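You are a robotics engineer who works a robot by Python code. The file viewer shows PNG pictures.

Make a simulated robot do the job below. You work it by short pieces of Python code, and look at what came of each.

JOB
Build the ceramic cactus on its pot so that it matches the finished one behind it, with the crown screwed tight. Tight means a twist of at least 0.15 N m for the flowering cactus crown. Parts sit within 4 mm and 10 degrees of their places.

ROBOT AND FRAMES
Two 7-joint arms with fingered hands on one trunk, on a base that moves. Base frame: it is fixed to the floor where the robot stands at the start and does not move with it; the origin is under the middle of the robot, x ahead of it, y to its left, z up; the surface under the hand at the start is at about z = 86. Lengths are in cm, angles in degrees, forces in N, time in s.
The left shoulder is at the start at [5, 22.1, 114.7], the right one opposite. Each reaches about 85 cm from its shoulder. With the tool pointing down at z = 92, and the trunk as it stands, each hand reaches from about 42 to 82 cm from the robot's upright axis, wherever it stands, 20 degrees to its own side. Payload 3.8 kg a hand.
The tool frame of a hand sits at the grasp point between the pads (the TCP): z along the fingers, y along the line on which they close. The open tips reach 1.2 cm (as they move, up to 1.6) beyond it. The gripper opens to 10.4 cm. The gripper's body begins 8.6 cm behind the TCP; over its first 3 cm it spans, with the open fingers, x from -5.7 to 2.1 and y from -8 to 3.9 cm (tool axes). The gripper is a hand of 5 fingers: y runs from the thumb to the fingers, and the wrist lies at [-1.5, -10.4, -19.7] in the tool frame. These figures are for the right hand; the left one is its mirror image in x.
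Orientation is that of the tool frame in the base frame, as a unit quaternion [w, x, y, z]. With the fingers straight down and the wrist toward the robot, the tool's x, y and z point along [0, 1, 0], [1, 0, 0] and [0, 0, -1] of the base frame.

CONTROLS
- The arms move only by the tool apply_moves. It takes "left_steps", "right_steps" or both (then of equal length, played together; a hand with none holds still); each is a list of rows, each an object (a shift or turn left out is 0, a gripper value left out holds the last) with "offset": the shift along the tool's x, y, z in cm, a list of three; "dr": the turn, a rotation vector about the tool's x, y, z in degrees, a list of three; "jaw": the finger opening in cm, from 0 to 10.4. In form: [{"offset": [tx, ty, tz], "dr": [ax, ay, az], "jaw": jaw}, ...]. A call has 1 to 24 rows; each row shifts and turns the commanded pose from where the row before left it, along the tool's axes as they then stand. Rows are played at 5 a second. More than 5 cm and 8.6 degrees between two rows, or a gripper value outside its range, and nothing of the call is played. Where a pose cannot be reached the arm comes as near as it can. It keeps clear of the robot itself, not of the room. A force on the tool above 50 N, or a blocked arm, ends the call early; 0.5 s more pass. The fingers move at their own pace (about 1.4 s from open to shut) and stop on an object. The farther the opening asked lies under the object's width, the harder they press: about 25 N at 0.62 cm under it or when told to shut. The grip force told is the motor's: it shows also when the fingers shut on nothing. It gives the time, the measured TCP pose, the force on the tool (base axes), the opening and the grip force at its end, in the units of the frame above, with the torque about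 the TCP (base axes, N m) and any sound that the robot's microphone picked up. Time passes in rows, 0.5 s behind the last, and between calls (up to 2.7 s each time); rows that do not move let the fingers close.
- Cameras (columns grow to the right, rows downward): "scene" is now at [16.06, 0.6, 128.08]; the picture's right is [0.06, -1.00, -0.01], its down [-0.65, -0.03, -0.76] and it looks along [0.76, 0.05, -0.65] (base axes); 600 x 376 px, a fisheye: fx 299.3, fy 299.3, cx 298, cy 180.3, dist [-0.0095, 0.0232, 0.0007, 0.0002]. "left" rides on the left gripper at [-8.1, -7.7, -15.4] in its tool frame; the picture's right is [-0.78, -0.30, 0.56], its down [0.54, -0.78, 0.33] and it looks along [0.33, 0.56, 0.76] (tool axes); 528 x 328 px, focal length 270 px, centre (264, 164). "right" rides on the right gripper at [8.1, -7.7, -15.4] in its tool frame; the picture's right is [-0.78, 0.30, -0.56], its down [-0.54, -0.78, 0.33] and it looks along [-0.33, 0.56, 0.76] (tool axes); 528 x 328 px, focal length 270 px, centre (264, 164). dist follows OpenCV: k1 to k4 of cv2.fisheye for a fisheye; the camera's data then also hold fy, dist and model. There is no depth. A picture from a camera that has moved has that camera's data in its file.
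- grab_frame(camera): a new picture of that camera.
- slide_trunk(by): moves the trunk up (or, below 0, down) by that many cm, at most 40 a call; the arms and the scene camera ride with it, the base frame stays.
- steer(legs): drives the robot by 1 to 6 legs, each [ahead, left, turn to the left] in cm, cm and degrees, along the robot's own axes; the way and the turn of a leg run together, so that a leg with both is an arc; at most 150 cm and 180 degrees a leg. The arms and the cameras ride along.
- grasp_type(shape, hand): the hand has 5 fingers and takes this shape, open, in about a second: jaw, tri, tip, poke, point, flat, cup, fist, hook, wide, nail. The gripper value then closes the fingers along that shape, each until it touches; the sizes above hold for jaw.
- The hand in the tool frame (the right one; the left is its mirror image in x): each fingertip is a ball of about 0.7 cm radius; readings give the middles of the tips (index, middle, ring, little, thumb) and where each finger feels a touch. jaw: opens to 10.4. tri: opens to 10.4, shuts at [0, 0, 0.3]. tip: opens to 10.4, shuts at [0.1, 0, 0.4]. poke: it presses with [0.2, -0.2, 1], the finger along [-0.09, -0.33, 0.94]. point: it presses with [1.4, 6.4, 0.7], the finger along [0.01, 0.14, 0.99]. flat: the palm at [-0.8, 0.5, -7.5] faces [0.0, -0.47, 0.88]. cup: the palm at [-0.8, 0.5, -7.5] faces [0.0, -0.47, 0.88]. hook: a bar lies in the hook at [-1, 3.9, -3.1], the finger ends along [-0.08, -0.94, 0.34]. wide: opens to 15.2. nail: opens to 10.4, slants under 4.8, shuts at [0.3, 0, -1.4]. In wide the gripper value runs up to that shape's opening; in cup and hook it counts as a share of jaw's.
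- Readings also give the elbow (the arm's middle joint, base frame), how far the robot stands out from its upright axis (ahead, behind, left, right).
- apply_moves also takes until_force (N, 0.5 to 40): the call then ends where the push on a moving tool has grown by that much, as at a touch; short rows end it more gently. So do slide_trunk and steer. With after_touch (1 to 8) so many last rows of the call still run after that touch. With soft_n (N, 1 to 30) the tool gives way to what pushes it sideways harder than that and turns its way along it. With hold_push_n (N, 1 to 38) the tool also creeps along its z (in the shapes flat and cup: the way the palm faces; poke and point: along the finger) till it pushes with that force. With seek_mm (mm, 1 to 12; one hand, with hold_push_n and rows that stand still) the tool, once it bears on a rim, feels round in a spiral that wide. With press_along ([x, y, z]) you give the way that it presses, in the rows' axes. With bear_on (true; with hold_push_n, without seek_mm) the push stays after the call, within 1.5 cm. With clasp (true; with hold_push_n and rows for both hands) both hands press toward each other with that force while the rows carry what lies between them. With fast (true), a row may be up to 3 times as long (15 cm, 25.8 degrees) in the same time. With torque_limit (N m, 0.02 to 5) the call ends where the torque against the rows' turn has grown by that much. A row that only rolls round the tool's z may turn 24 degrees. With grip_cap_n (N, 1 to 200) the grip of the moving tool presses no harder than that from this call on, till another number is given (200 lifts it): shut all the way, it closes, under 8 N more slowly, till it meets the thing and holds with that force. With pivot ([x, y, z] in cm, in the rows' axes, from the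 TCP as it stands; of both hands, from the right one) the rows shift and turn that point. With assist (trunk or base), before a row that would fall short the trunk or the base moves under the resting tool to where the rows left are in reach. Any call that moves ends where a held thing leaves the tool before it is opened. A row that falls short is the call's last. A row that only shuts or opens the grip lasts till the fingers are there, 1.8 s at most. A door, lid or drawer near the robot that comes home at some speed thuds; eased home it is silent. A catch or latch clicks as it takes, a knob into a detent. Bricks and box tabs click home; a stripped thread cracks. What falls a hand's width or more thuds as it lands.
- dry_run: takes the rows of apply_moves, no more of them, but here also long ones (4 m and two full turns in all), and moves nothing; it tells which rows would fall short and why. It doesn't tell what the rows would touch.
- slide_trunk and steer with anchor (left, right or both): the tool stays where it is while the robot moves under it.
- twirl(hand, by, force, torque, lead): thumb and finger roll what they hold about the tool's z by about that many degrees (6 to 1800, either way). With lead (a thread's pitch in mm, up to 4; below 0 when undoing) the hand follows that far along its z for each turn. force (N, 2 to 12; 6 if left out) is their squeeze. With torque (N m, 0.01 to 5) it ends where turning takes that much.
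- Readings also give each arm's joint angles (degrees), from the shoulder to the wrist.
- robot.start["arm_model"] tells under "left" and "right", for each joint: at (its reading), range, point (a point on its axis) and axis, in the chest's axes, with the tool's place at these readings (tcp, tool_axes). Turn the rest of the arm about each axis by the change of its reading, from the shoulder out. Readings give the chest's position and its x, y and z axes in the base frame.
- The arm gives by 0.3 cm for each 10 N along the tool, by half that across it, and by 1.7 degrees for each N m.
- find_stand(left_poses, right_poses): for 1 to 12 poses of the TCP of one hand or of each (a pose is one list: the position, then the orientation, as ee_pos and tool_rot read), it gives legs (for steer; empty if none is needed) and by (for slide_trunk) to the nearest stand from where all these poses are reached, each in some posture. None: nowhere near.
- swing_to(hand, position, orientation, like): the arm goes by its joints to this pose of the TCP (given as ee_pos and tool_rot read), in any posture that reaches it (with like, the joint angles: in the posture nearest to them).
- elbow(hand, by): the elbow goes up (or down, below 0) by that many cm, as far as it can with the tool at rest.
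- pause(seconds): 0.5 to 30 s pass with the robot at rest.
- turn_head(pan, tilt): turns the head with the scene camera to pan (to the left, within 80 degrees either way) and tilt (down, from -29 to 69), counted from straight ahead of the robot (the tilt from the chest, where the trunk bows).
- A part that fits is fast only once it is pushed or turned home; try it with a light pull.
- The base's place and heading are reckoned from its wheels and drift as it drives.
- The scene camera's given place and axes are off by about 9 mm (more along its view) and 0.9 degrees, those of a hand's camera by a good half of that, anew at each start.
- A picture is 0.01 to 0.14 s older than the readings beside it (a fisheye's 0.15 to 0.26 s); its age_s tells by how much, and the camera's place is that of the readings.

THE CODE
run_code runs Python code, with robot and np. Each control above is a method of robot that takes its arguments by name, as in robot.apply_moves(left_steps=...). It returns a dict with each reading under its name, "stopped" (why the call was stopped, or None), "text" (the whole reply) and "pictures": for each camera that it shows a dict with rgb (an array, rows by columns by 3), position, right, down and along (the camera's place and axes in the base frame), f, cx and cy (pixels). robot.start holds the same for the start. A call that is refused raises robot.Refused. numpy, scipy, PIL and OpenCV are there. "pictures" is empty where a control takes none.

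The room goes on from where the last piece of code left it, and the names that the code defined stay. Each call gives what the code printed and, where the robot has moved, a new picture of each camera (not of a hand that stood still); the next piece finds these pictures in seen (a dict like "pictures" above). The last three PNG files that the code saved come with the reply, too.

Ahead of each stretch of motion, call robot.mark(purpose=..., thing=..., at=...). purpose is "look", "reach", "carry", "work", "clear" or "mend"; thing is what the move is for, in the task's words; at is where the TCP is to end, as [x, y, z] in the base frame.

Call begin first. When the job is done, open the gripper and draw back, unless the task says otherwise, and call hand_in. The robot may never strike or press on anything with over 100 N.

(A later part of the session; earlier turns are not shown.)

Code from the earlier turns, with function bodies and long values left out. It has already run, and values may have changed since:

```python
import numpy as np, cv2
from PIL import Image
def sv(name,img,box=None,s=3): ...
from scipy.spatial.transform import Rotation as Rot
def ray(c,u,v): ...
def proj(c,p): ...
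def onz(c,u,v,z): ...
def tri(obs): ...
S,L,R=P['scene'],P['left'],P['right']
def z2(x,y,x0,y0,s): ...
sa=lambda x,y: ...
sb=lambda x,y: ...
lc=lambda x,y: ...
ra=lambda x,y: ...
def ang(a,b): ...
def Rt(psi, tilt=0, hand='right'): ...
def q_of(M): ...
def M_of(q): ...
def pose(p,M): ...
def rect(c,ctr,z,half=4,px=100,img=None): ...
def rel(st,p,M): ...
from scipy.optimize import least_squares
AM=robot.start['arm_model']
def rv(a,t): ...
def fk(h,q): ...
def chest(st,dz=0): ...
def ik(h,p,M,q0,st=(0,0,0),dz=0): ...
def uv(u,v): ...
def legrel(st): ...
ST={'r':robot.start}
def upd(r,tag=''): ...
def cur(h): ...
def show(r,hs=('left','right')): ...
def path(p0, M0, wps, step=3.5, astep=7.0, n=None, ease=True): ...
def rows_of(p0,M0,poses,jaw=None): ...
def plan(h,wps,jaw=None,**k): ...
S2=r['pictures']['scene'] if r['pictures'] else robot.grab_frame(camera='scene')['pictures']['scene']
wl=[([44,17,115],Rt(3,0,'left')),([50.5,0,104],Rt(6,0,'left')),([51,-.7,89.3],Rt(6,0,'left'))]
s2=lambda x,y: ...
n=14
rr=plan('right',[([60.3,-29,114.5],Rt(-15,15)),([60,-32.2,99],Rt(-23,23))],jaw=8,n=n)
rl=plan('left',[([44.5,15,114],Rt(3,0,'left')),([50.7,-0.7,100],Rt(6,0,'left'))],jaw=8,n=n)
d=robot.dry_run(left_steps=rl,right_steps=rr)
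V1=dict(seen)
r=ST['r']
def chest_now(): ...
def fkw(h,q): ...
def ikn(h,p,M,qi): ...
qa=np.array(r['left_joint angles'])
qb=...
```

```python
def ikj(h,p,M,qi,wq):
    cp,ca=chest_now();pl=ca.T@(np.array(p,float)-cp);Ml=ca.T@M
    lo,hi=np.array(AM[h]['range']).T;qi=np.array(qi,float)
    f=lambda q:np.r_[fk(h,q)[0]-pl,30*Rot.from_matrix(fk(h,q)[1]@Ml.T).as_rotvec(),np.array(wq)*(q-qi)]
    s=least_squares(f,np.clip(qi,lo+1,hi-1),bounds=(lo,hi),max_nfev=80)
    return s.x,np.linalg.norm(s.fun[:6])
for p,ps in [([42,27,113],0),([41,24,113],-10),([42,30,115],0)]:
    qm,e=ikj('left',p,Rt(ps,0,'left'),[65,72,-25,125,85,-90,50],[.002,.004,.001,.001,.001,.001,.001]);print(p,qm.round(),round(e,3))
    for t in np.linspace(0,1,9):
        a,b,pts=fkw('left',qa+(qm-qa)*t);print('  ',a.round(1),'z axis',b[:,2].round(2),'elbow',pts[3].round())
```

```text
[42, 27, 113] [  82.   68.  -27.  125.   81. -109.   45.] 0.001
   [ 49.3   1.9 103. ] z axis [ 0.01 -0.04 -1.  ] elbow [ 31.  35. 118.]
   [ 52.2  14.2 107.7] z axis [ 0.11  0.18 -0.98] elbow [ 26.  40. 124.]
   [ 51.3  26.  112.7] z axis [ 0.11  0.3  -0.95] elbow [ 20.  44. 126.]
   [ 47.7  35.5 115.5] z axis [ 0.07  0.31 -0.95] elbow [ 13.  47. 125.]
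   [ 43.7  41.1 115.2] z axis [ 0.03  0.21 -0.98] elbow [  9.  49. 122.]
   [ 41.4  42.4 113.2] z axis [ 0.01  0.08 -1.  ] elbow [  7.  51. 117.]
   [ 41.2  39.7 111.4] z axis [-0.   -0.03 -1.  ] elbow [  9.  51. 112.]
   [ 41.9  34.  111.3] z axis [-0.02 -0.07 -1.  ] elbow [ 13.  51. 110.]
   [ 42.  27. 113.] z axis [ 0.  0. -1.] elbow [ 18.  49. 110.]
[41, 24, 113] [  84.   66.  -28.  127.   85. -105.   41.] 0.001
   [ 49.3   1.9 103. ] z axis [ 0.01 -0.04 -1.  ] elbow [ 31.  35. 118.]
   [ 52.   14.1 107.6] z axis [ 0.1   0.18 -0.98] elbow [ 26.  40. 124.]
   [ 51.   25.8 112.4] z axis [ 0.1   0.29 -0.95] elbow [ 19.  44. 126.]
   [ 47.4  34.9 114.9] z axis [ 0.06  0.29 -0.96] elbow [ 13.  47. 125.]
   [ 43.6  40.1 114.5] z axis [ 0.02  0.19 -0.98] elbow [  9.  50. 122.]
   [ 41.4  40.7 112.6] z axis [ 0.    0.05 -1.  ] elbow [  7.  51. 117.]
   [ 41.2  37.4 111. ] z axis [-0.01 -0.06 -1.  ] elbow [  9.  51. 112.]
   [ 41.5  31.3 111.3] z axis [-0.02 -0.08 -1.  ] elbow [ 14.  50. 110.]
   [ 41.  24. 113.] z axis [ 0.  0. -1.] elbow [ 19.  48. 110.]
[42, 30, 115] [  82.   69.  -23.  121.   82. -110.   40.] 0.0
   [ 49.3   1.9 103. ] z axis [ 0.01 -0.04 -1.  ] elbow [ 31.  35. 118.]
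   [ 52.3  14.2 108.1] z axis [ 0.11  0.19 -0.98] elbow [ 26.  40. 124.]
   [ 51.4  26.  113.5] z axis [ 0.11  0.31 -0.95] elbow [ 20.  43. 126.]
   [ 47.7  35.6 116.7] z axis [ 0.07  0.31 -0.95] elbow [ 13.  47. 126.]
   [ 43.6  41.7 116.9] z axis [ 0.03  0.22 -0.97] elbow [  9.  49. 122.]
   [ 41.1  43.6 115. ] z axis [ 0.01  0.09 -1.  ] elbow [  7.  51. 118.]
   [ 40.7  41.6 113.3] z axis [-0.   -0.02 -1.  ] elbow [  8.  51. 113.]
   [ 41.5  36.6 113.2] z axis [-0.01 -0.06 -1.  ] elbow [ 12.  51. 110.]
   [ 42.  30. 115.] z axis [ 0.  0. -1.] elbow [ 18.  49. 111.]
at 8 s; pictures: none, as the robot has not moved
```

```python
robot.mark(purpose='mend',thing='left arm posture, for the long-arm cactus segment',at=[41.5,25,113.5])
try:
    r=upd(robot.swing_to(hand='left',position=[41.5,25,113.5],orientation=q_of(Rt(-6,0,'left')),like=[84,66,-28,126,84,-107,42]),'swing');show(r)
    ok=r['stopped'] is None and r['left_joint angles'][1]<80
except robot.Refused as e:
    print('refused',e);ok=False
if ok:
    robot.mark(purpose='reach',thing='long-arm cactus segment',at=[50.7,-1.1,98])
    rl=plan('left',[([47,6,109],Rt(3,-6,'left')),([50.7,-1.1,98],Rt(6,-9,'left'))],jaw=8)
    d=robot.dry_run(left_steps=rl);print(len(rl),d['text'])
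    if 'every row is in reach' in d['text']:
        r=upd(robot.apply_moves(left_steps=rl),'preB');show(r)
```

```text
t 13.1 stopped None base [0.06, -0.09, 0.3] chest [2.17, 0.1, 112.32]
  left {'ee_pos': [41.57, 24.94, 113.31], 'tool_rot': [0.0, 0.743, 0.669, -0.001], 'force': [0.8, -1.6, -1.3], 'torque': [-0.02, 0.02, -0.02], 'width': 8.03, 'grasp_force': 0.0, 'shape': 'tri', 'fingertips': [[-0.9, 4.74, 0.45], [0.87, 4.79, 0.39], [2.49, -0.7, -5.59], [3.68, -0.91, -6.24], [-0.05, -4.79, 0.26]], 'joint angles': [93.7, 71.4, -39.4, 125.9, 87.2, -101.9, 43.8], 'elbow': [17.11, 49.3, 112.85]}
  right {'ee_pos': [59.92, -32.15, 98.88], 'tool_rot': [-0.111, 0.818, 0.542, 0.161], 'force': [0.1, 0.9, -0.8], 'torque': [0.05, -0.02, 0.03], 'width': 8.04, 'grasp_force': 0.1, 'shape': 'tri', 'fingertips': [[0.92, 4.67, 0.35], [-0.84, 4.72, 0.37], [-2.51, -0.72, -5.43], [-3.63, -0.94, -6.09], [-0.03, -4.82, 0.34]], 'joint angles': [88.2, 73.0, -68.1, 102.4, -109.4, 62.6, -117.9], 'elbow': [16.97, -49.38, 110.18]}
  ['stops so far: 1']
12 every row is in reach
left fingertips at the last pose, as now bent (base frame): [[55.4, -1.4, 97.6], [55.2, 0.4, 97.9], [49.8, 0.5, 104.1], [49.5, 1.5, 104.9], [45.9, -1.5, 97.9]]
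t 16.7 stopped None base [0.08, -0.09, 0.3] chest [1.65, -0.06, 113.53]
  left {'ee_pos': [50.87, -1.03, 98.17], 'tool_rot': [-0.057, 0.668, 0.74, 0.053], 'force': [0.0, -0.2, -0.1], 'torque': [-0.03, -0.04, -0.02], 'width': 8.03, 'grasp_force': 0.0, 'shape': 'tri', 'fingertips': [[-0.9, 4.74, 0.45], [0.87, 4.79, 0.39], [2.49, -0.7, -5.59], [3.68, -0.91, -6.24], [-0.05, -4.79, 0.26]], 'joint angles': [107.8, 18.4, -90.6, 102.2, 60.8, -97.1, 83.9], 'elbow': [33.74, 28.46, 117.27]}
  right {'ee_pos': [59.95, -32.3, 99.05], 'tool_rot': [-0.11, 0.817, 0.542, 0.164], 'force': [0.6, 1.1, 0.7], 'torque': [0.02, 0.01, -0.03], 'width': 8.04, 'grasp_force': 0.1, 'shape': 'tri', 'fingertips': [[0.92, 4.67, 0.35], [-0.84, 4.72, 0.37], [-2.51, -0.72, -5.43], [-3.63, -0.94, -6.09], [-0.03, -4.82, 0.34]], 'joint angles': [84.3, 72.3, -66.6, 101.7, -110.9, 61.4, -117.9], 'elbow': [16.86, -49.43, 111.2]}
  ["left joints allow a turn about the tool's z of: [160.0, -100.0]", 'stops so far: 1']
at 17 s; pictures: scene, left
```

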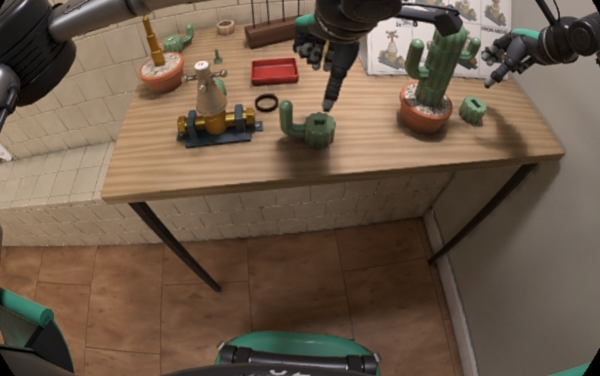

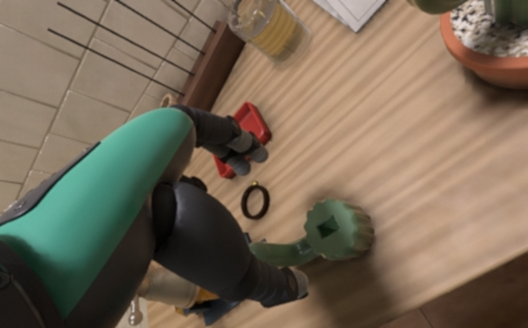

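```python
V2=dict(seen)
VW={'S0':S,'S2':S2,'S3':V1['scene'],'R0':R,'R1':V1['right'],'L0':L,'L1':V1['left'],'L2':V2['left']}
def montage(pts,views,name,half=10,s=9,cam=lambda k,c:c):
    rows=[]
    for pn,p in pts.items():
        row=[]
        for k in views:
            c=cam(k,VW[k]);u,v=proj(c,p)[0];H,W=c['rgb'].shape[:2]
            n=2*half*s
            if not(0<=u<W and 0<=v<H) or (np.array(p)-c['position'])@c['along']<0:
                t=np.zeros((n,n,3),np.uint8)
            else:
                g=(np.arange(n)+.5)/s-half
                mx,my=np.meshgrid(u+g,v+g)
                t=cv2.remap(np.ascontiguousarray(c['rgb']),mx.astype(np.float32),my.astype(np.float32),cv2.INTER_CUBIC)
                m=n//2
                cv2.line(t,(m-4,m),(m+4,m),(255,0,255),1);cv2.line(t,(m,m-4),(m,m+4),(255,0,255),1)
            cv2.putText(t,pn+' '+k,(3,12),0,.42,(255,255,0),1);t[0]=0;t[:,0]=0
            row.append(t)
        rows.append(np.hstack(row))
    Image.fromarray(np.vstack(rows)).save(name)
PT={'ring':(57.8,9.2,87.5),'bead':(60.3,8.3,87.8),'Bctr':(50.8,-1.0,90),'Btip':(50.2,4.5,94),'card':onz(L1:=V1['left'],368,66,86.6),'salt':tri([sa(1285,172),(R,195,109)])[0],'screw':onz(*sa(826,875),87.3)}
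print(PT)
montage(PT,['S0','S2','S3','R0','R1','L0','L1','L2'],'a.png')
```

```text
{'ring': (57.8, 9.2, 87.5), 'bead': (60.3, 8.3, 87.8), 'Bctr': (50.8, -1.0, 90), 'Btip': (50.2, 4.5, 94), 'card': array([ 70.53544243, -11.60849934,  86.6       ]), 'salt': array([ 76.14,  -3.44, 100.13]), 'screw': array([52.86253356, 10.64753324, 87.3       ])}
at 17 s; pictures: a.png
```

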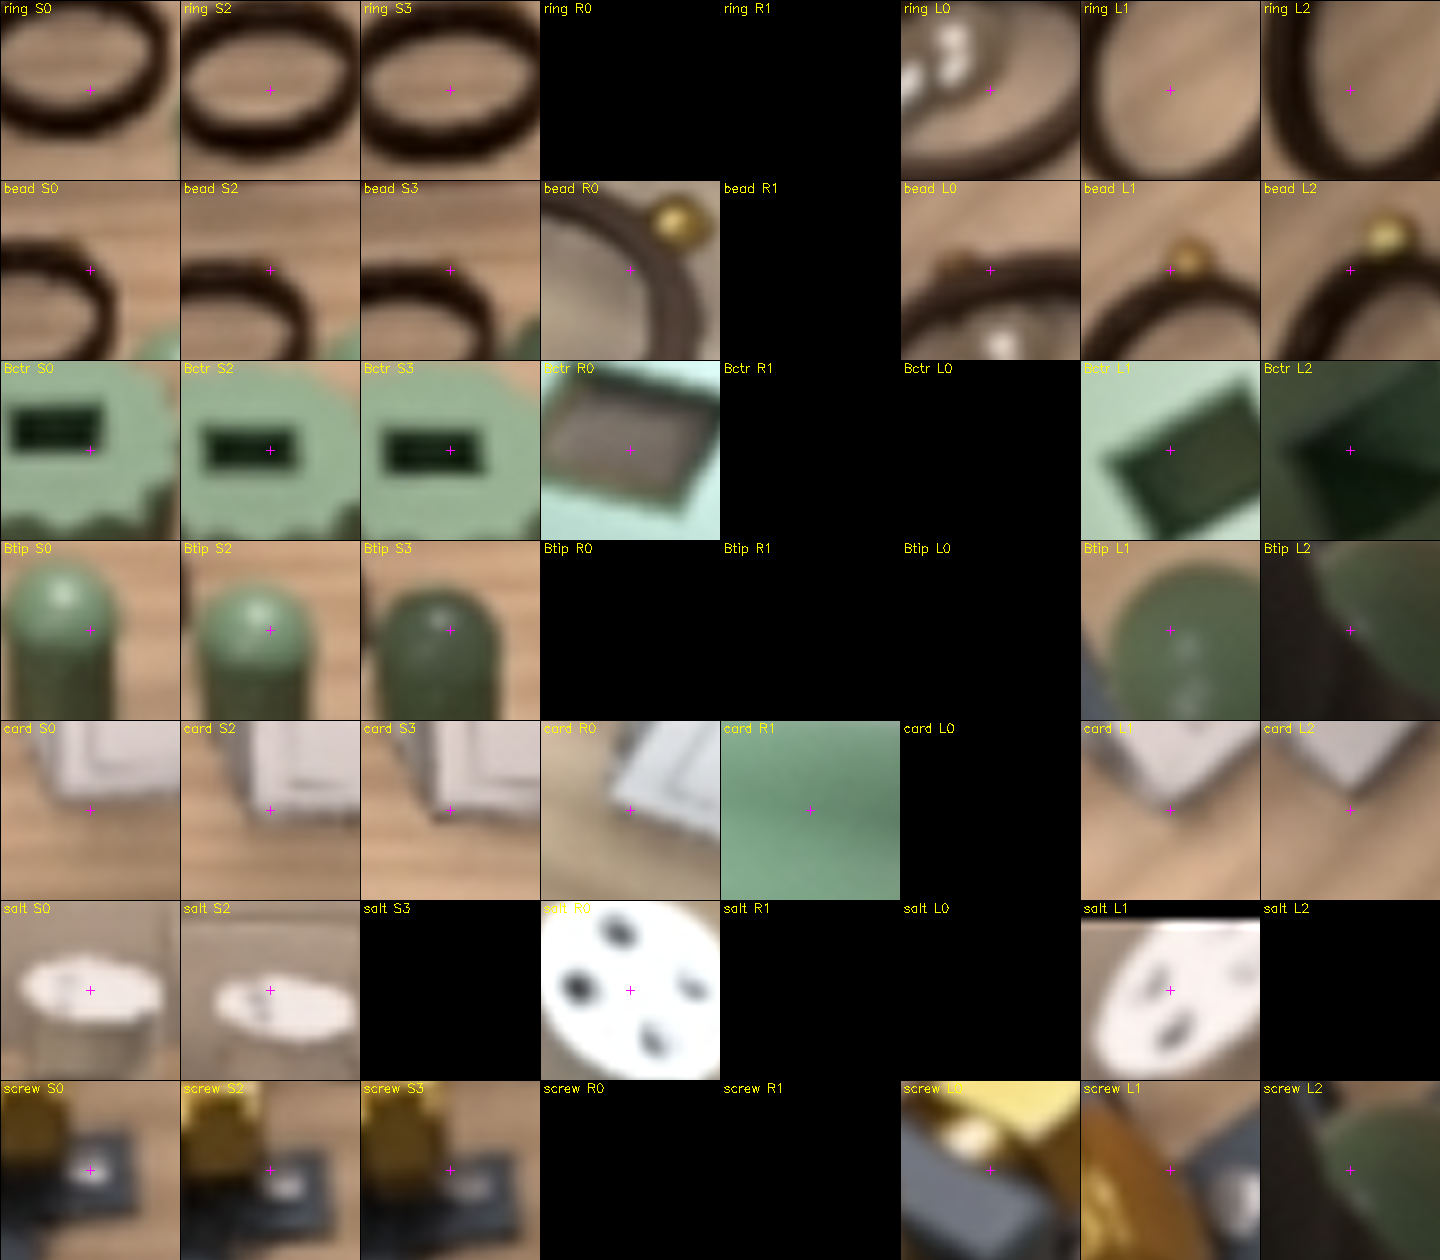

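```python
OBS=[]  # (point, view, u, v, sigma)
def mo(pn,k,x,y,sg=.5,P_=None,half=10,s=9):
    u,v=proj(VW[k],(P_ or PT)[pn])[0];OBS.append((pn,k,u+(x+.5)/s-half,v+(y+.5)/s-half,sg))
for k,x,y in [('R0',143,42),('L0',55,88),('L1',107,80),('L2',126,56)]: mo('bead',k,x,y)
for k,x,y in [('S0',57,68),('S2',70,90),('S3',72,92)]: mo('Bctr',k,x,y,.4)
OBS.append(('Bctr','R0',*ra(152,388)[1:],.4));OBS.append(('Bctr','L1',*z2(741,414,270,175,9),.4))
for k,x,y in [('S0',63,75),('S2',77,100),('S3',78,105)]: mo('Btip',k,x,y)
OBS.append(('Btip','L1',*z2(207,602,270,175,9),.5))
for k,x,y in [('S0',60,76),('S2',74,94),('S3',78,96),('R0',70,80),('L1',90,86),('L2',89,70)]: mo('card',k,x,y,.6)
for k,x,y in [('S0',92,90),('S2',106,108),('R0',94,88),('L1',115,85)]: mo('salt',k,x,y,.7)
for pn,a,b in [('ptip',(195,178),(146,383)),('crown',(570,565),(735,440)),('H',(514,528),(1020,375)),('Ctip',(440,250),(195,305)),('pin',(594,400),(503,300)),('wring',(645,238),(325,157))]:
    OBS.append((pn,'S0',*sa(*a)[1:],.7));OBS.append((pn,'L0',*lc(*b)[1:],.7))
OBS+= [('mfl','S0',*sb(628,232)[1:],.7),('mfl','R0',*ra(1197,415)[1:],.7),('mtip','S0',*sb(741,352)[1:],.5),('mtip','R0',*ra(1252,435)[1:],.5),
       ('Actr','S0',*z2(537,400,440,165,20),.4),('Actr','R1',*z2(491,432,200,190,9),.4)]
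PT2={'five':tri([sb(172,235),(R,237.5,147)])[0],'six':tri([sb(403,230),(R,287,171)])[0],'mtip':(59.1,-26,104),'Actr':(60.6,-32.6,89.7),'Bctr':(50.6,-1.2,89.7),'tray':(69.6,14.2,89),'H':(50.8,17.1,101.8)}
montage(PT2,['S0','S2','S3','R0','R1','L0','L1','L2'],'a.png',half=22.5,s=4) if False else None
def montage2(pts,views,name,half,s): montage(pts,views,name,half=half,s=s)
montage(PT2,['S0','S2','S3','R0','R1','L1','L2'],'a.png',half=26,s=4)
```

```text
at 17 s; pictures: a.png
```

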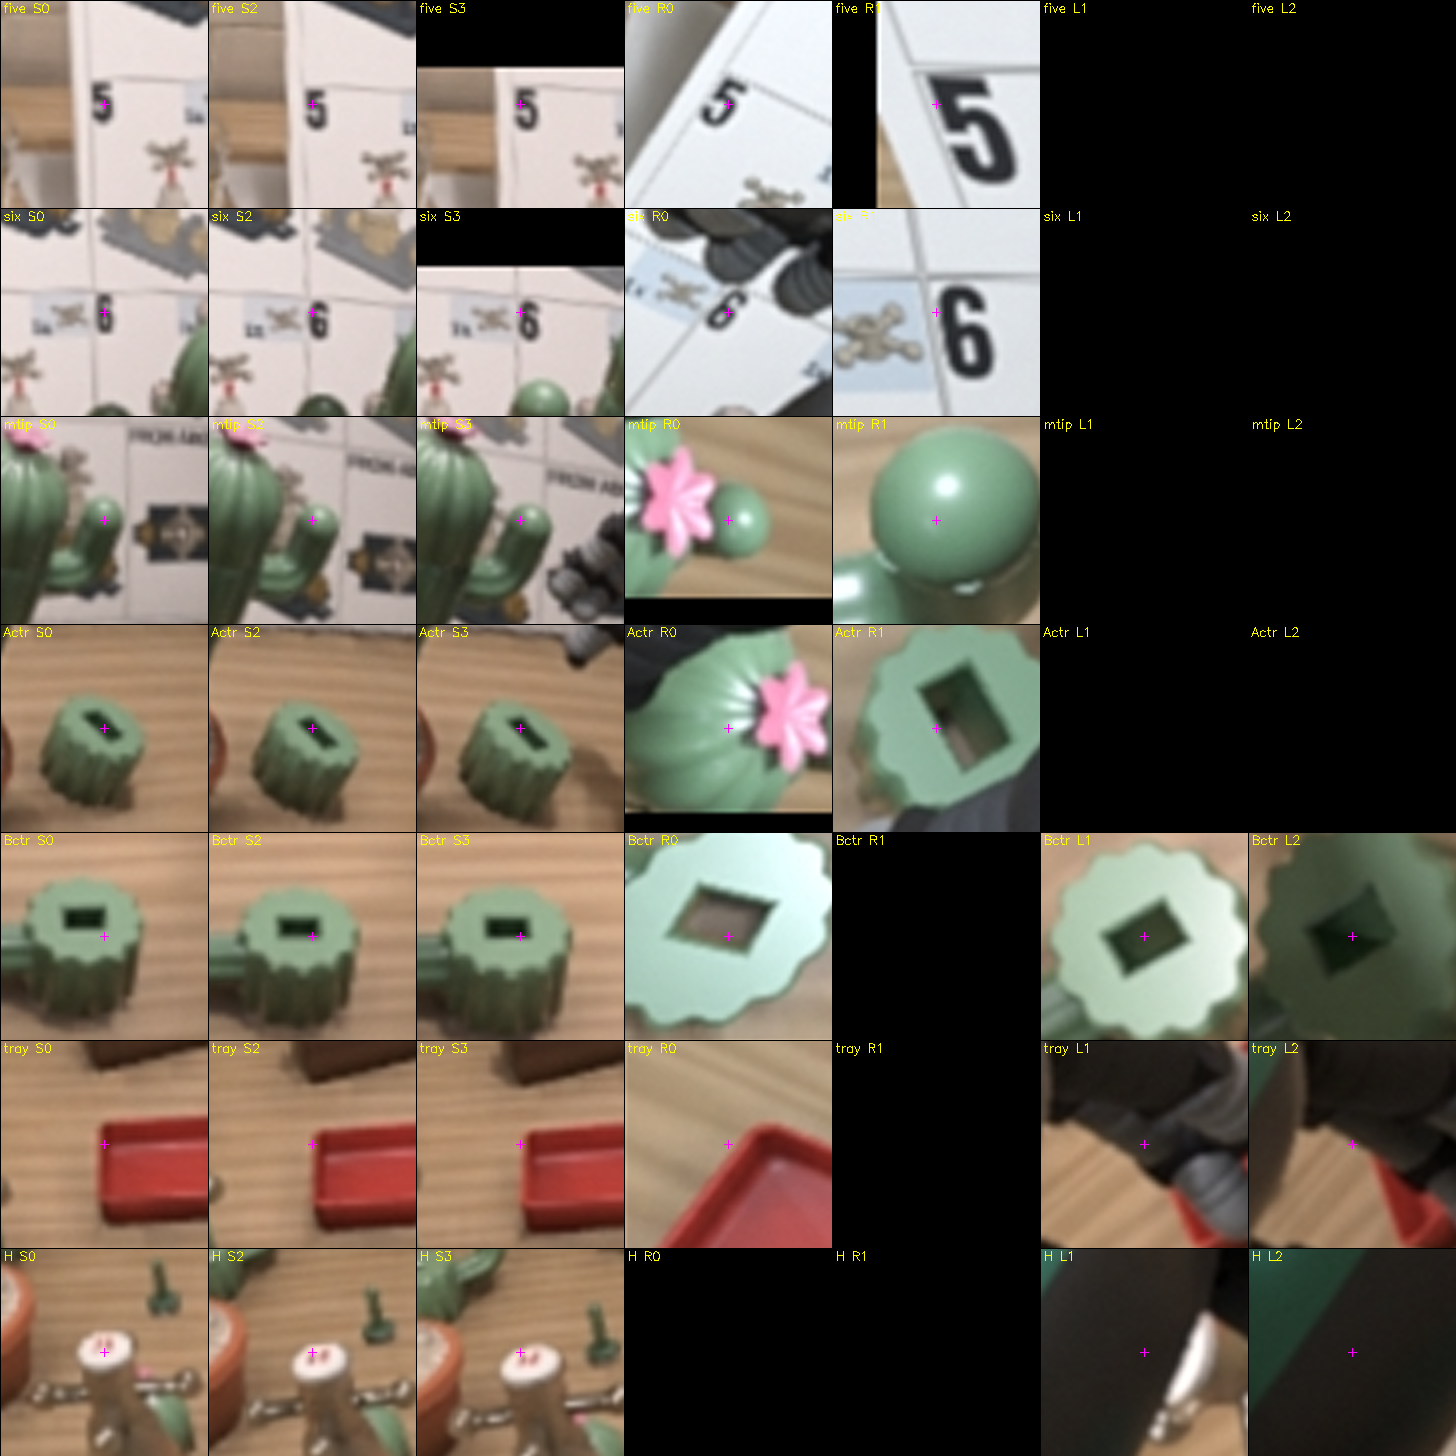

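```python
m2=lambda pn,k,x,y,sg=.5: mo(pn,k,x%208,y%208,sg,PT2,26,4)
for k,x,y in [('S0',102,104),('S2',316,110),('S3',526,109),('R0',723,102),('R1',974,130)]: m2('five',k,x,y,.6)
for k,x,y in [('S0',104,315),('S2',318,321),('S3',529,321),('R0',725,310),('R1',966,333)]: m2('six',k,x,y,.6)
for k,x,y in [('S2',318,524),('S3',531,525),('R1',956,507)]: m2('mtip',k,x,y,.6)
for k,x,y in [('S2',318,733),('S3',528,733)]: m2('Actr',k,x,y,.4)
m2('Bctr','L2',1350,930,.5)
for k,x,y in [('S0',103,1127),('S2',317,1135),('S3',527,1133),('R0',765,1131)]: m2('tray',k,x,y,.6)
OBS.append(('tray','L0',*lc(780,212)[1:],.6))
for k,x,y in [('S2',319,1359),('S3',530,1361)]: m2('H',k,x,y,.5)
def corr(c,e):
    B=np.stack([c['right'],c['down'],c['along']],1).astype(float)
    u_,s_,vt=np.linalg.svd(B);B=u_@vt
    d=dict(c);d['position']=np.array(c['position'])+B@e[:3]
    B2=B@Rot.from_rotvec(np.radians(e[3:6])).as_matrix()
    d['right'],d['down'],d['along']=B2.T;return d
def BA(OBS,VW,init=None,verbose=True,extra=None):
    names=sorted({o[0] for o in OBS});views=sorted({o[1] for o in OBS})
    X0=np.array([tri([(VW[o[1]],o[2],o[3]) for o in OBS if o[0]==n])[0] for n in names])
    def unpack(x):
        E={'S':x[0:6],'L':x[6:12],'R':x[12:18]};pv=x[18:18+6*len(views)].reshape(-1,6)
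        X=x[18+6*len(views):].reshape(-1,3)
        return E,pv,X,{k:corr(VW[k],E[k[0]]+pv[i]) for i,k in enumerate(views)}
    def f(x):
        E,pv,X,C=unpack(x)
        r=[(proj(C[o[1]],X[names.index(o[0])])[0]-o[2:4])/o[4] for o in OBS]
        r+=[E['S']/[.45,.45,.7,.55,.55,.55],E['L']/[.27,.27,.4,.3,.3,.3],E['R']/[.27,.27,.4,.3,.3,.3]]
        r+=[pv[i]/([.08]*3+[.25]*3 if k[0]=='S' else [.05]*3+[.1]*3) for i,k in enumerate(views)]
        if extra: r.append(extra(dict(zip(names,X))))
        return np.concatenate(r)
    s=least_squares(f,np.r_[np.zeros(18+6*len(views)),X0.ravel()],loss='soft_l1',f_scale=2)
    E,pv,X,C=unpack(s.x);cov=np.linalg.inv(s.jac.T@s.jac);sd=np.sqrt(np.diag(cov))
    if verbose:
        for i,k in enumerate('SLR'): print(k,E[k].round(2),sd[6*i:6*i+6].round(2))
        for i,n in enumerate(names): print(n,X[i].round(2),sd[18+6*len(views)+3*i:][:3].round(2))
        res=s.fun[:2*len(OBS)].reshape(-1,2);print('rms',res.std(),[(OBS[i][:2],res[i].round(1)) for i in range(len(OBS)) if np.abs(res[i]).max()>2])
    return E,dict(zip(names,X)),C
E,X,C=BA(OBS,VW,extra=lambda X:np.array([(X['Actr'][2]-X['Bctr'][2])/.05]))
```

```text
S [ 0.24 -0.09 -0.58 -0.71  0.05 -1.15] [0.22 0.21 0.31 0.25 0.23 0.22]
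L [-0.07  0.27  0.69  0.09 -0.03  0.39] [0.18 0.19 0.27 0.22 0.21 0.17]
R [ 0.16  0.08 -0.27  0.16 -0.18 -0.04] [0.2  0.19 0.26 0.2  0.21 0.2 ]
Actr [ 60.85 -33.42  89.63] [0.24 0.2  0.22]
Bctr [50.68 -0.83 89.63] [0.23 0.16 0.22]
Btip [50.03  4.68 93.37] [0.25 0.17 0.25]
Ctip [84.98 34.32 90.64] [0.82 0.32 0.6 ]
H [ 51.26  17.42 100.51] [0.24 0.18 0.24]
bead [61.22  8.75 86.37] [0.25 0.18 0.25]
card [ 70.66 -11.26  86.13] [0.3  0.17 0.28]
crown [61.77 20.91 90.42] [0.37 0.21 0.43]
five [ 77.16 -11.65  96.91] [0.28 0.19 0.23]
mfl [ 57.94 -20.82 108.31] [0.24 0.22 0.25]
mtip [ 59.06 -26.26 104.28] [0.23 0.18 0.22]
pin [74.67 23.81 89.07] [0.52 0.23 0.47]
ptip [ 66.61  34.48 103.68] [0.5  0.24 0.4 ]
salt [77.09 -3.48 98.99] [0.35 0.18 0.29]
six [ 79.07 -21.55  96.89] [0.3  0.2  0.24]
tray [71.   14.49 87.77] [0.28 0.2  0.27]
wring [90.32 25.99 88.22] [0.82 0.27 0.58]
rms 0.41672173708944404 []
at 17 s; pictures: none, as the robot has not moved
```

```python
def cc(k,c): return corr(c,E[k[0].upper()])
MA=Rt(-20,23);MB=Rt(6,-9,'left')
def tcp_for(ctr,z,M):
    o=M@np.array([0,0,.35]);return np.array([ctr[0]-o[0],ctr[1]-o[1],z])
gA=tcp_for(X['Actr'],88.5,MA);gB=tcp_for(X['Bctr'],88.5,MB)
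robot.mark(purpose='reach',thing='plain bottom segment and long-arm segment',at=[float(x) for x in gA])
n=7
rr=plan('right',[(gA+[0,0,5],MA),(gA,MA)],jaw=7.6,n=n)
rl=plan('left',[(gB+[0,0,5],MB),(gB,MB)],jaw=7.6,n=n)
d=robot.dry_run(left_steps=rl,right_steps=rr);print(d['text'])
if 'every row is in reach' in d['text']:
    r=upd(robot.apply_moves(left_steps=rl,right_steps=rr),'downAB');show(r)
print(gA,gB)
```

```text
every row is in reach
left fingertips at the last pose, as now bent (base frame): [[55.2, -1.2, 88.0], [55.0, 0.6, 88.3], [49.6, 0.6, 94.4], [49.3, 1.7, 95.2], [45.7, -1.3, 88.2]]
right fingertips at the last pose, as now bent (base frame): [[65.5, -34.2, 88.5], [65.0, -35.6, 87.8], [58.6, -37.4, 92.6], [57.9, -38.6, 92.7], [56.3, -31.7, 88.2]]
t 18.6 stopped None base [0.08, -0.09, 0.3] chest [1.34, 0.07, 114.62]
  left {'ee_pos': [50.53, -0.89, 88.61], 'tool_rot': [-0.059, 0.665, 0.742, 0.054], 'force': [-0.9, 0.1, -0.4], 'torque': [0.01, 0.0, 0.0], 'width': 7.66, 'grasp_force': 0.0, 'shape': 'tri', 'fingertips': [[-0.9, 4.47, 0.34], [0.86, 4.54, 0.35], [2.45, -0.65, -5.49], [3.73, -0.76, -6.18], [-0.06, -4.67, 0.35]], 'joint angles': [98.2, 17.8, -98.9, 101.6, 50.8, -90.5, 90.0], 'elbow': [34.2, 28.2, 113.41]}
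  right {'ee_pos': [60.84, -33.55, 88.32], 'tool_rot': [-0.114, 0.804, 0.561, 0.161], 'force': [-0.4, 0.0, 0.4], 'torque': [-0.02, 0.0, 0.01], 'width': 7.66, 'grasp_force': 0.1, 'shape': 'tri', 'fingertips': [[0.93, 4.55, 0.46], [-0.92, 4.46, 0.38], [-2.51, -0.72, -5.43], [-3.63, -0.78, -6.22], [-0.03, -4.61, 0.34]], 'joint angles': [72.3, 70.3, -70.9, 94.8, -114.6, 44.9, -121.6], 'elbow': [16.95, -48.63, 109.22]}
  ["left joints allow a turn about the tool's z of: [170.0, -110.0]", "right joints allow a turn about the tool's z of: [130.0, -20.0]", 'stops so far: 1']
[ 60.80700599 -33.54756732  88.5       ] [50.6899393  -0.88637581 88.5       ]
at 19 s; pictures: scene, right, left
```

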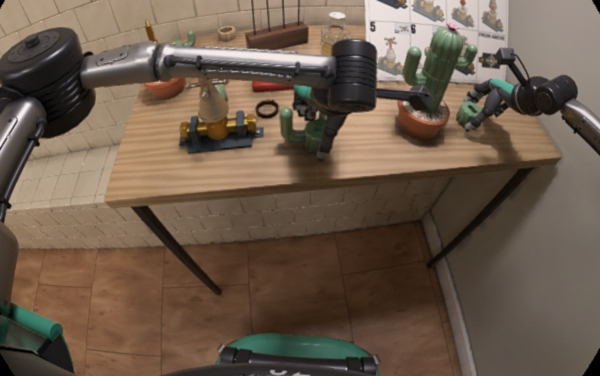

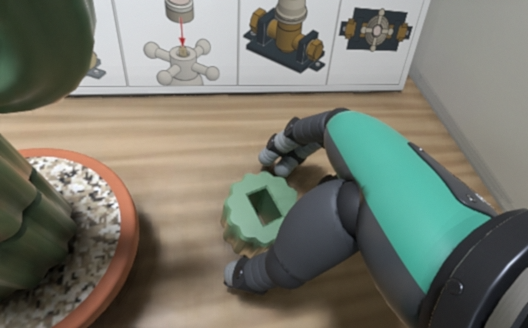

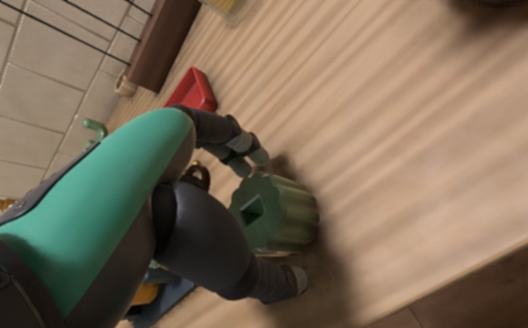

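```python
V3=dict(seen)
def Rz(a): return Rot.from_euler('z',a,degrees=True).as_matrix()
def outline(z=0,n=240):
    t=np.linspace(0,2*np.pi,n+1); rr=2.26+0.24*np.abs(np.cos(6*t))
    return np.stack([rr*np.cos(t),rr*np.sin(t),np.full(n+1,z)],1)
def box(w,d,z): return np.array([[w/2,d/2,z],[-w/2,d/2,z],[-w/2,-d/2,z],[w/2,-d/2,z],[w/2,d/2,z]])
def over(c,polys,ctr,half=55,s=8,img=None,balls=(),gain=1):
    u,v=proj(c,ctr)[0];x0,y0=int(u-half),int(v-half);n=2*half*s
    g=(np.arange(n)+.5)/s-.5
    mx,my=np.meshgrid(x0+g,y0+g)
    im=c['rgb'] if img is None else img
    t=cv2.remap(np.ascontiguousarray(im).astype(np.float32),mx.astype(np.float32),my.astype(np.float32),cv2.INTER_CUBIC)
    t=(255*np.clip(t/255,0,1)**(1/gain)).astype(np.uint8)
    tf=lambda P_:((proj(c,P_)-[x0,y0]+.5)*s-.5)
    for pl in polys:
        col=(255,0,255)
        if isinstance(pl,tuple): pl,col=pl
        cv2.polylines(t,[(tf(pl)*16).astype(np.int32)],False,col,1,cv2.LINE_AA,4)
    for b,rad in balls:
        q=tf(b)[0];dist=(np.array(b)-c['position'])@c['along']
        cv2.circle(t,(int(q[0]),int(q[1])),int(rad*c['f']/dist*s),(0,255,255),1,cv2.LINE_AA)
    over.org=(x0,y0,s);return t
def tips(h,r=None):
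    r=r or ST['r'];p=np.array(r[h+'_ee_pos']);M=M_of(r[h+'_tool_rot'])
    return [(p+M@np.array(t),.7) for t in r[h+'_fingertips']]
cR,cL=cc('r',V3['right']),cc('l',V3['left'])
a=over(cR,[outline()@Rz(25).T+X['Actr'],box(2.3,1.5,0)@Rz(25).T+X['Actr'],outline(-3.5)@Rz(25).T+X['Actr']],X['Actr']+[0,0,-1],half=80,s=5,balls=tips('right'));print(over.org)
b=over(cL,[outline()@Rz(96).T+X['Bctr'],box(1.9,1.3,0)@Rz(96).T+X['Bctr'],outline(-3.5)@Rz(96).T+X['Bctr']],X['Bctr']+[0,0,-1],half=80,s=5,balls=tips('left'),gain=1.6);print(over.org)
Image.fromarray(np.hstack([a,b])).save('a.png')
```

```text
(182, 131, 5)
(182, 130, 5)
at 19 s; pictures: a.png
```

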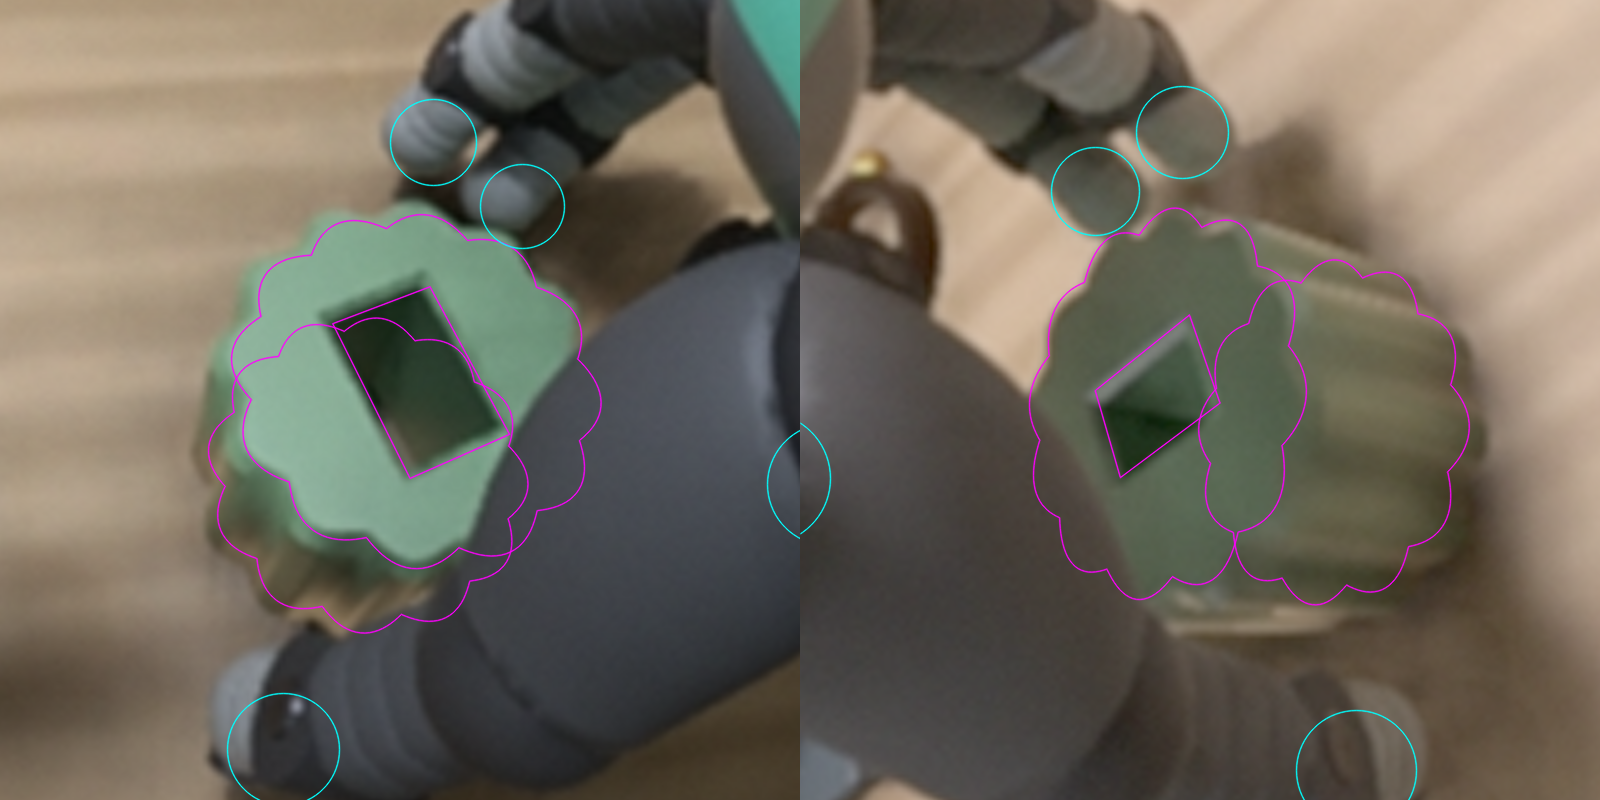

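```python
robot.mark(purpose='reach',thing='plain bottom segment and long-arm segment',at=[float(x) for x in gA])
r=upd(robot.apply_moves(left_steps=[{'jaw':0}],right_steps=[{'jaw':0}],grip_cap_n=18),'closeAB');show(r)
```

```text
t 21.0 stopped None base [0.08, -0.09, 0.3] chest [1.37, 0.05, 114.61]
  left {'ee_pos': [50.5, -0.92, 88.58], 'tool_rot': [-0.059, 0.666, 0.742, 0.054], 'force': [0.8, 0.1, 1.4], 'mean force': [0.13, -0.06, 0.06], 'torque': [-0.01, 0.0, -0.04], 'width': 4.19, 'grasp_force': 17.9, 'shape': 'tri', 'fingertips': [[-0.9, 2.65, 0.46], [0.95, 2.58, 0.42], [2.51, -0.72, -6.3], [3.55, -0.77, -6.95], [0.02, -3.39, 0.32]], 'touch': [[-0.67, 2.13, 0.45], [0.81, 2.25, 0.28], None, None, [0.14, -2.91, 0.33]], 'joint angles': [98.2, 17.8, -98.9, 101.7, 50.8, -90.5, 90.1], 'elbow': [34.2, 28.2, 113.41]}
  right {'ee_pos': [60.79, -33.57, 88.31], 'tool_rot': [-0.114, 0.804, 0.561, 0.161], 'force': [0.8, 0.3, 0.4], 'mean force': [0.23, 0.33, 0.01], 'torque': [0.05, 0.0, 0.02], 'width': 4.27, 'grasp_force': 18.2, 'shape': 'tri', 'fingertips': [[0.89, 2.59, 0.47], [-0.98, 2.78, 0.44], [-2.46, -0.64, -6.32], [-3.51, -0.68, -6.88], [0.03, -3.38, 0.29]], 'touch': [[0.6, 2.15, 0.29], [-0.91, 2.16, 0.38], None, None, [0.0, -2.92, 0.33]], 'joint angles': [72.3, 70.5, -70.9, 95.0, -114.7, 44.9, -121.5], 'elbow': [16.8, -48.69, 109.3]}
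  ["left joints allow a turn about the tool's z of: [170.0, -110.0]", "right joints allow a turn about the tool's z of: [120.0, -20.0]", 'stops so far: 1']
at 21 s; pictures: scene, right, left
```

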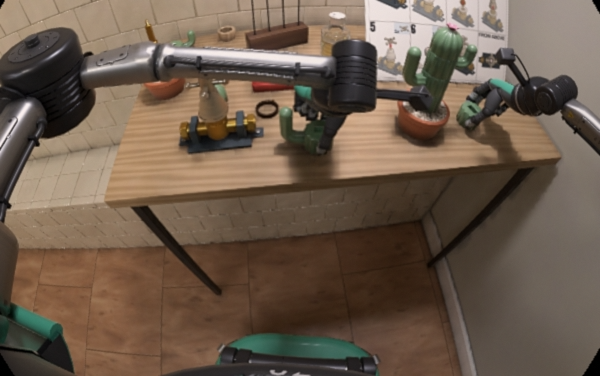

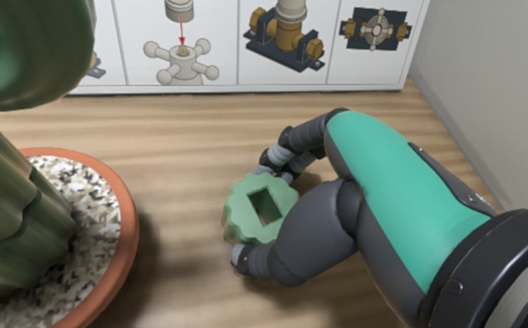

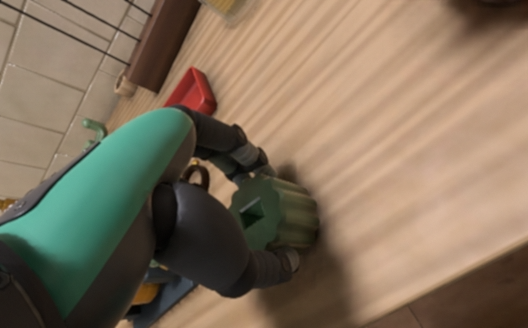

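```python
V4=dict(seen);G4=ST['r']
cR,cL=cc('r',V4['right']),cc('l',V4['left'])
a=over(cR,[outline()@Rz(25).T+X['Actr'],box(2.3,1.5,0)@Rz(25).T+X['Actr']],X['Actr']+[0,0,-1],half=80,s=5,balls=tips('right'));print(over.org)
b=over(cL,[outline()@Rz(96).T+X['Bctr'],box(1.9,1.3,0)@Rz(96).T+X['Bctr']],X['Bctr']+[0,0,-1],half=80,s=5,balls=tips('left'),gain=1.6);print(over.org)
Image.fromarray(np.hstack([a,b])).save('a.png')
qR=np.array(G4['right_joint angles']);qL=np.array([80,35,-50,85,50,-85,40.])
PO=[66.5,34.4]
for (u,v,hd) in [(15,10,15),(15,14,15),(15,7,18)]:
    st=(*uv(u,v),hd);print((u,v,hd),np.round(st,1),legrel(st).round())
    T=[('A','right',[*PO,94],Rt(55,23)),('Au','right',[*PO,110],Rt(55,23)),('B','left',[*PO,108],Rt(10,-9,'left')),('Cg','left',[83.3,39.5,88.5],Rt(20,0,'left')),('Cu','left',[83.3,39.5,108],Rt(20,0,'left')),
       ('Dg','right',[61.8,20.9,87.8],Rt(30,0))]
    T+=[(f'D{h[0]}{ps}',h,[*PO,105],Rt(ps,0)) for h in ('right','left') for ps in (70,40,-20,-50)]
    o=[]
    for k,h,p,M in T:
        q,e,mg,pts=ik(h,p,M,qR if h=='right' else qL,st,-.6);o.append(f"{k}:{e:.1f}/{mg:.0f}")
    print(' '.join(o))
```

```text
(182, 130, 5)
(182, 130, 5)
(15, 10, 15) [13.1 12.4 15. ] [33. 15.]
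A:0.0/8 Au:0.0/11 B:0.0/12 Cg:0.0/26 Cu:0.0/12 Dg:0.0/27 Dr70:1.0/0 Dr40:0.0/35 Dr-20:0.0/12 Dr-50:0.1/1 Dl70:0.0/11 Dl40:0.0/12 Dl-20:0.0/29 Dl-50:0.0/25
(15, 14, 15) [12.5 16.3 15. ] [32. 11.]
A:0.0/6 Au:0.0/10 B:0.0/12 Cg:0.0/19 Cu:0.5/10 Dg:0.0/24 Dr70:1.4/0 Dr40:0.0/34 Dr-20:0.0/12 Dr-50:0.0/11 Dl70:0.0/11 Dl40:0.0/12 Dl-20:0.0/29 Dl-50:0.0/27
(15, 7, 18) [13.6  9.4 18. ] [34. 16.]
A:0.0/12 Au:0.0/14 B:0.0/14 Cg:0.0/21 Cu:0.7/10 Dg:0.0/27 Dr70:0.2/0 Dr40:0.0/37 Dr-20:0.0/12 Dr-50:0.6/0 Dl70:0.0/11 Dl40:0.0/12 Dl-20:0.0/29 Dl-50:0.0/24
at 21 s; pictures: a.png
```

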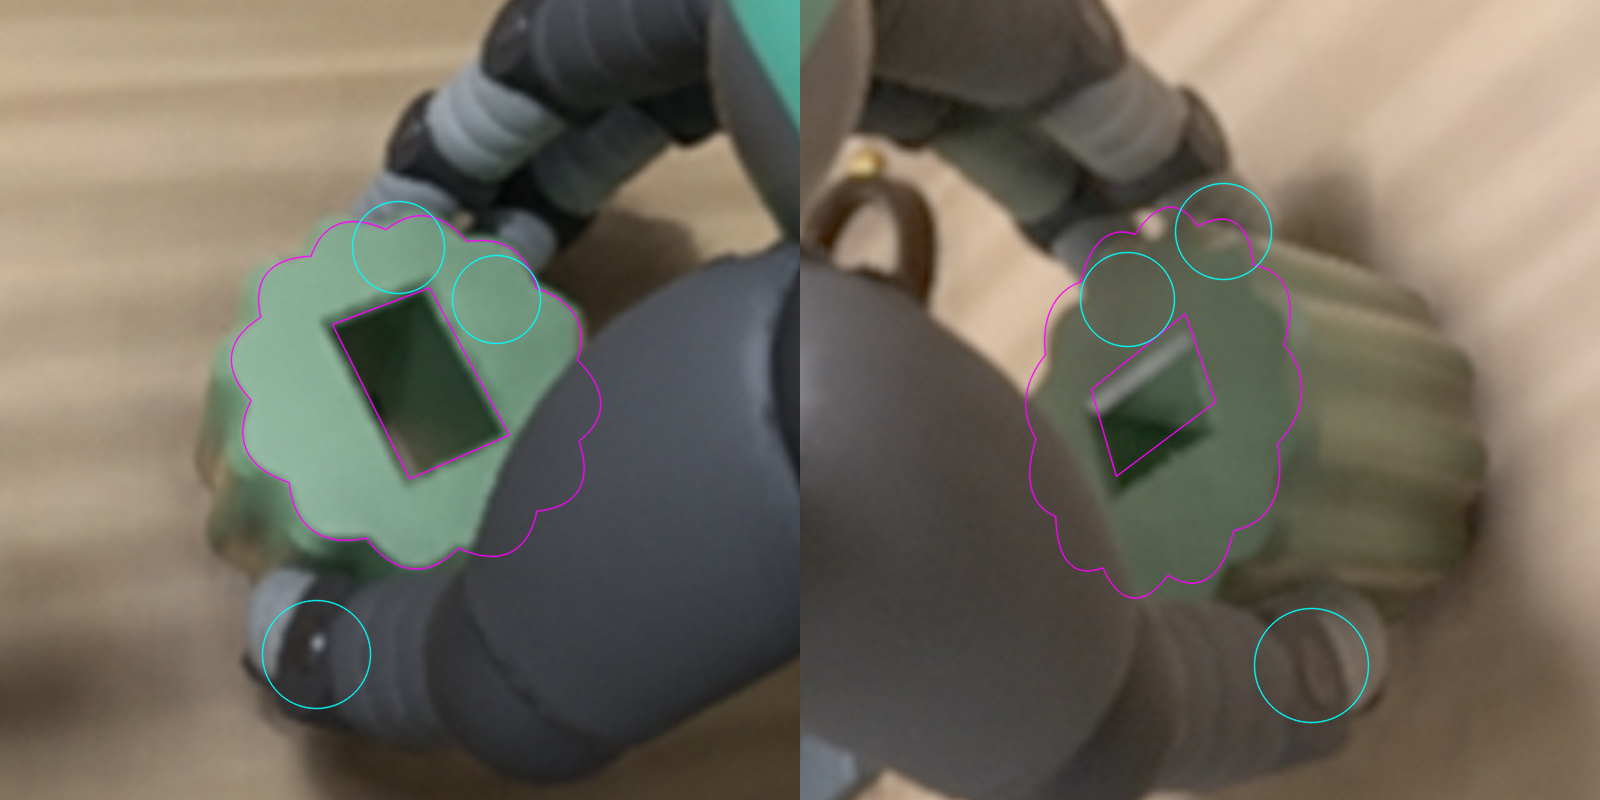

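```python
robot.mark(purpose='carry',thing='plain bottom segment and long-arm segment to the pot',at=[66.5,34.4,110])
n=18
pR,MR=cur('right');pL,ML=cur('left')
rr=plan('right',[(pR+[0,0,6],MA),([60.5,-34,105],MA),([59,-30,112.5],Rt(-12,23)),([53.5,-4,112],Rt(25,23))],n=n)
rl=plan('left',[(pL+[0,0,9],MB),([51,5,108],MB),([53,20,111],Rt(2,-9,'left')),([55,33,111],Rt(-2,-9,'left'))],n=n)
print(max(np.linalg.norm(x['offset']) for x in rr+rl),max(np.linalg.norm(x['dr']) for x in rr+rl))
d=robot.dry_run(left_steps=rl,right_steps=rr);print(d['text'])
if 'every row is in reach' in d['text']:
    r=upd(robot.apply_moves(left_steps=rl,right_steps=rr),'liftAB');show(r)
```

```text
3.961760564313356 4.25090156687459
every row is in reach
left fingertips at the last pose, as now bent (base frame): [[57.6, 32.1, 110.3], [57.7, 33.9, 110.6], [54.4, 34.6, 117.5], [54.3, 35.6, 118.3], [51.6, 33.2, 110.6]]
right fingertips at the last pose, as now bent (base frame): [[55.3, -2.0, 112.2], [56.1, -3.4, 111.5], [54.7, -8.6, 117.0], [55.3, -9.7, 117.2], [50.2, -5.3, 111.9]]
t 25.1 stopped None base [0.08, -0.09, 0.3] chest [0.85, 0.01, 116.14]
  left {'ee_pos': [55.13, 33.08, 110.9], 'tool_rot': [-0.056, 0.716, 0.694, 0.054], 'force': [0.0, -0.2, -2.4], 'torque': [-0.02, -0.01, -0.03], 'width': 4.07, 'grasp_force': 18.0, 'shape': 'tri', 'fingertips': [[-0.9, 2.65, 0.46], [0.95, 2.58, 0.42], [2.52, -0.41, -6.59], [3.71, -0.5, -7.13], [0.08, -3.42, 0.32]], 'touch': [[-0.69, 2.1, 0.46], [0.98, 2.13, 0.41], None, None, [0.26, -2.9, 0.24]], 'joint angles': [105.2, 66.8, -74.3, 102.0, 71.5, -84.4, 28.6], 'elbow': [18.59, 47.74, 118.47]}
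  right {'ee_pos': [53.4, -3.98, 112.23], 'tool_rot': [-0.168, 0.526, 0.827, 0.108], 'force': [-0.1, 0.7, -1.6], 'torque': [0.03, 0.01, -0.02], 'width': 4.08, 'grasp_force': 18.4, 'shape': 'tri', 'fingertips': [[0.78, 2.43, 0.38], [-0.98, 2.78, 0.44], [-2.48, -0.46, -6.47], [-3.68, -0.52, -7.01], [0.04, -3.46, 0.29]], 'touch': [[0.72, 2.11, 0.34], [-0.92, 2.21, 0.41], None, None, [-0.01, -2.91, 0.29]], 'joint angles': [92.1, 40.2, -59.6, 97.3, -93.4, 74.4, -141.7], 'elbow': [28.9, -39.23, 114.7]}
  ["left joints allow a turn about the tool's z of: [110.0, -130.0]", "right joints allow a turn about the tool's z of: [120.0, -20.0]", 'stops so far: 1']
at 25 s; pictures: scene, right, left
```

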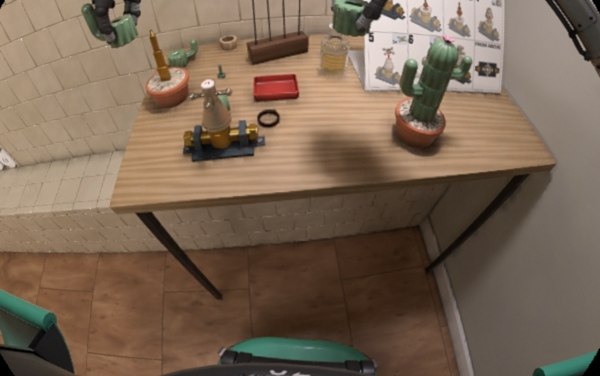

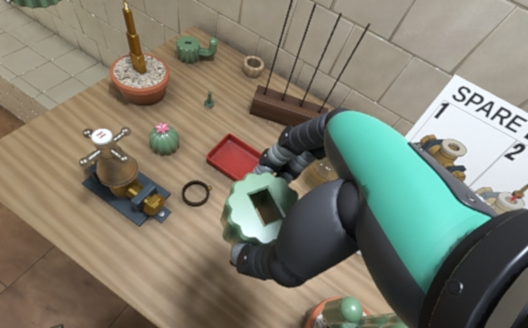

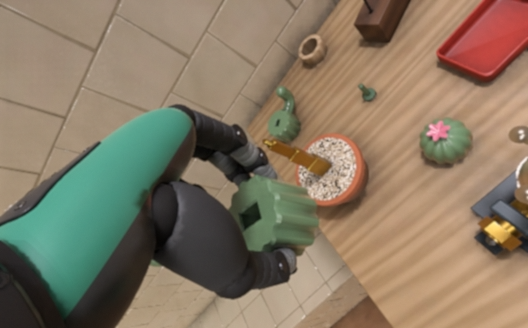

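```python
V5=dict(seen);G5=ST['r']
VW['R2']=V5['right'];VW['L3']=V5['left'];VW['S5']=V5['scene']
sv('a.png',V5['right']['rgb'],(90,0,280,165),8)
sv('b.png',V5['left']['rgb'],(250,25,480,210),7)
PT3={k:X[k] for k in ['ptip','crown','Ctip','pin','wring','H','bead','tray']}
montage(PT3,['S0','S2','S5','L0','L3','R2'],'c.png',half=16,s=6,cam=lambda k,c:cc(k,c))
```

```text
at 25 s; pictures: a.png, b.png, c.png
```

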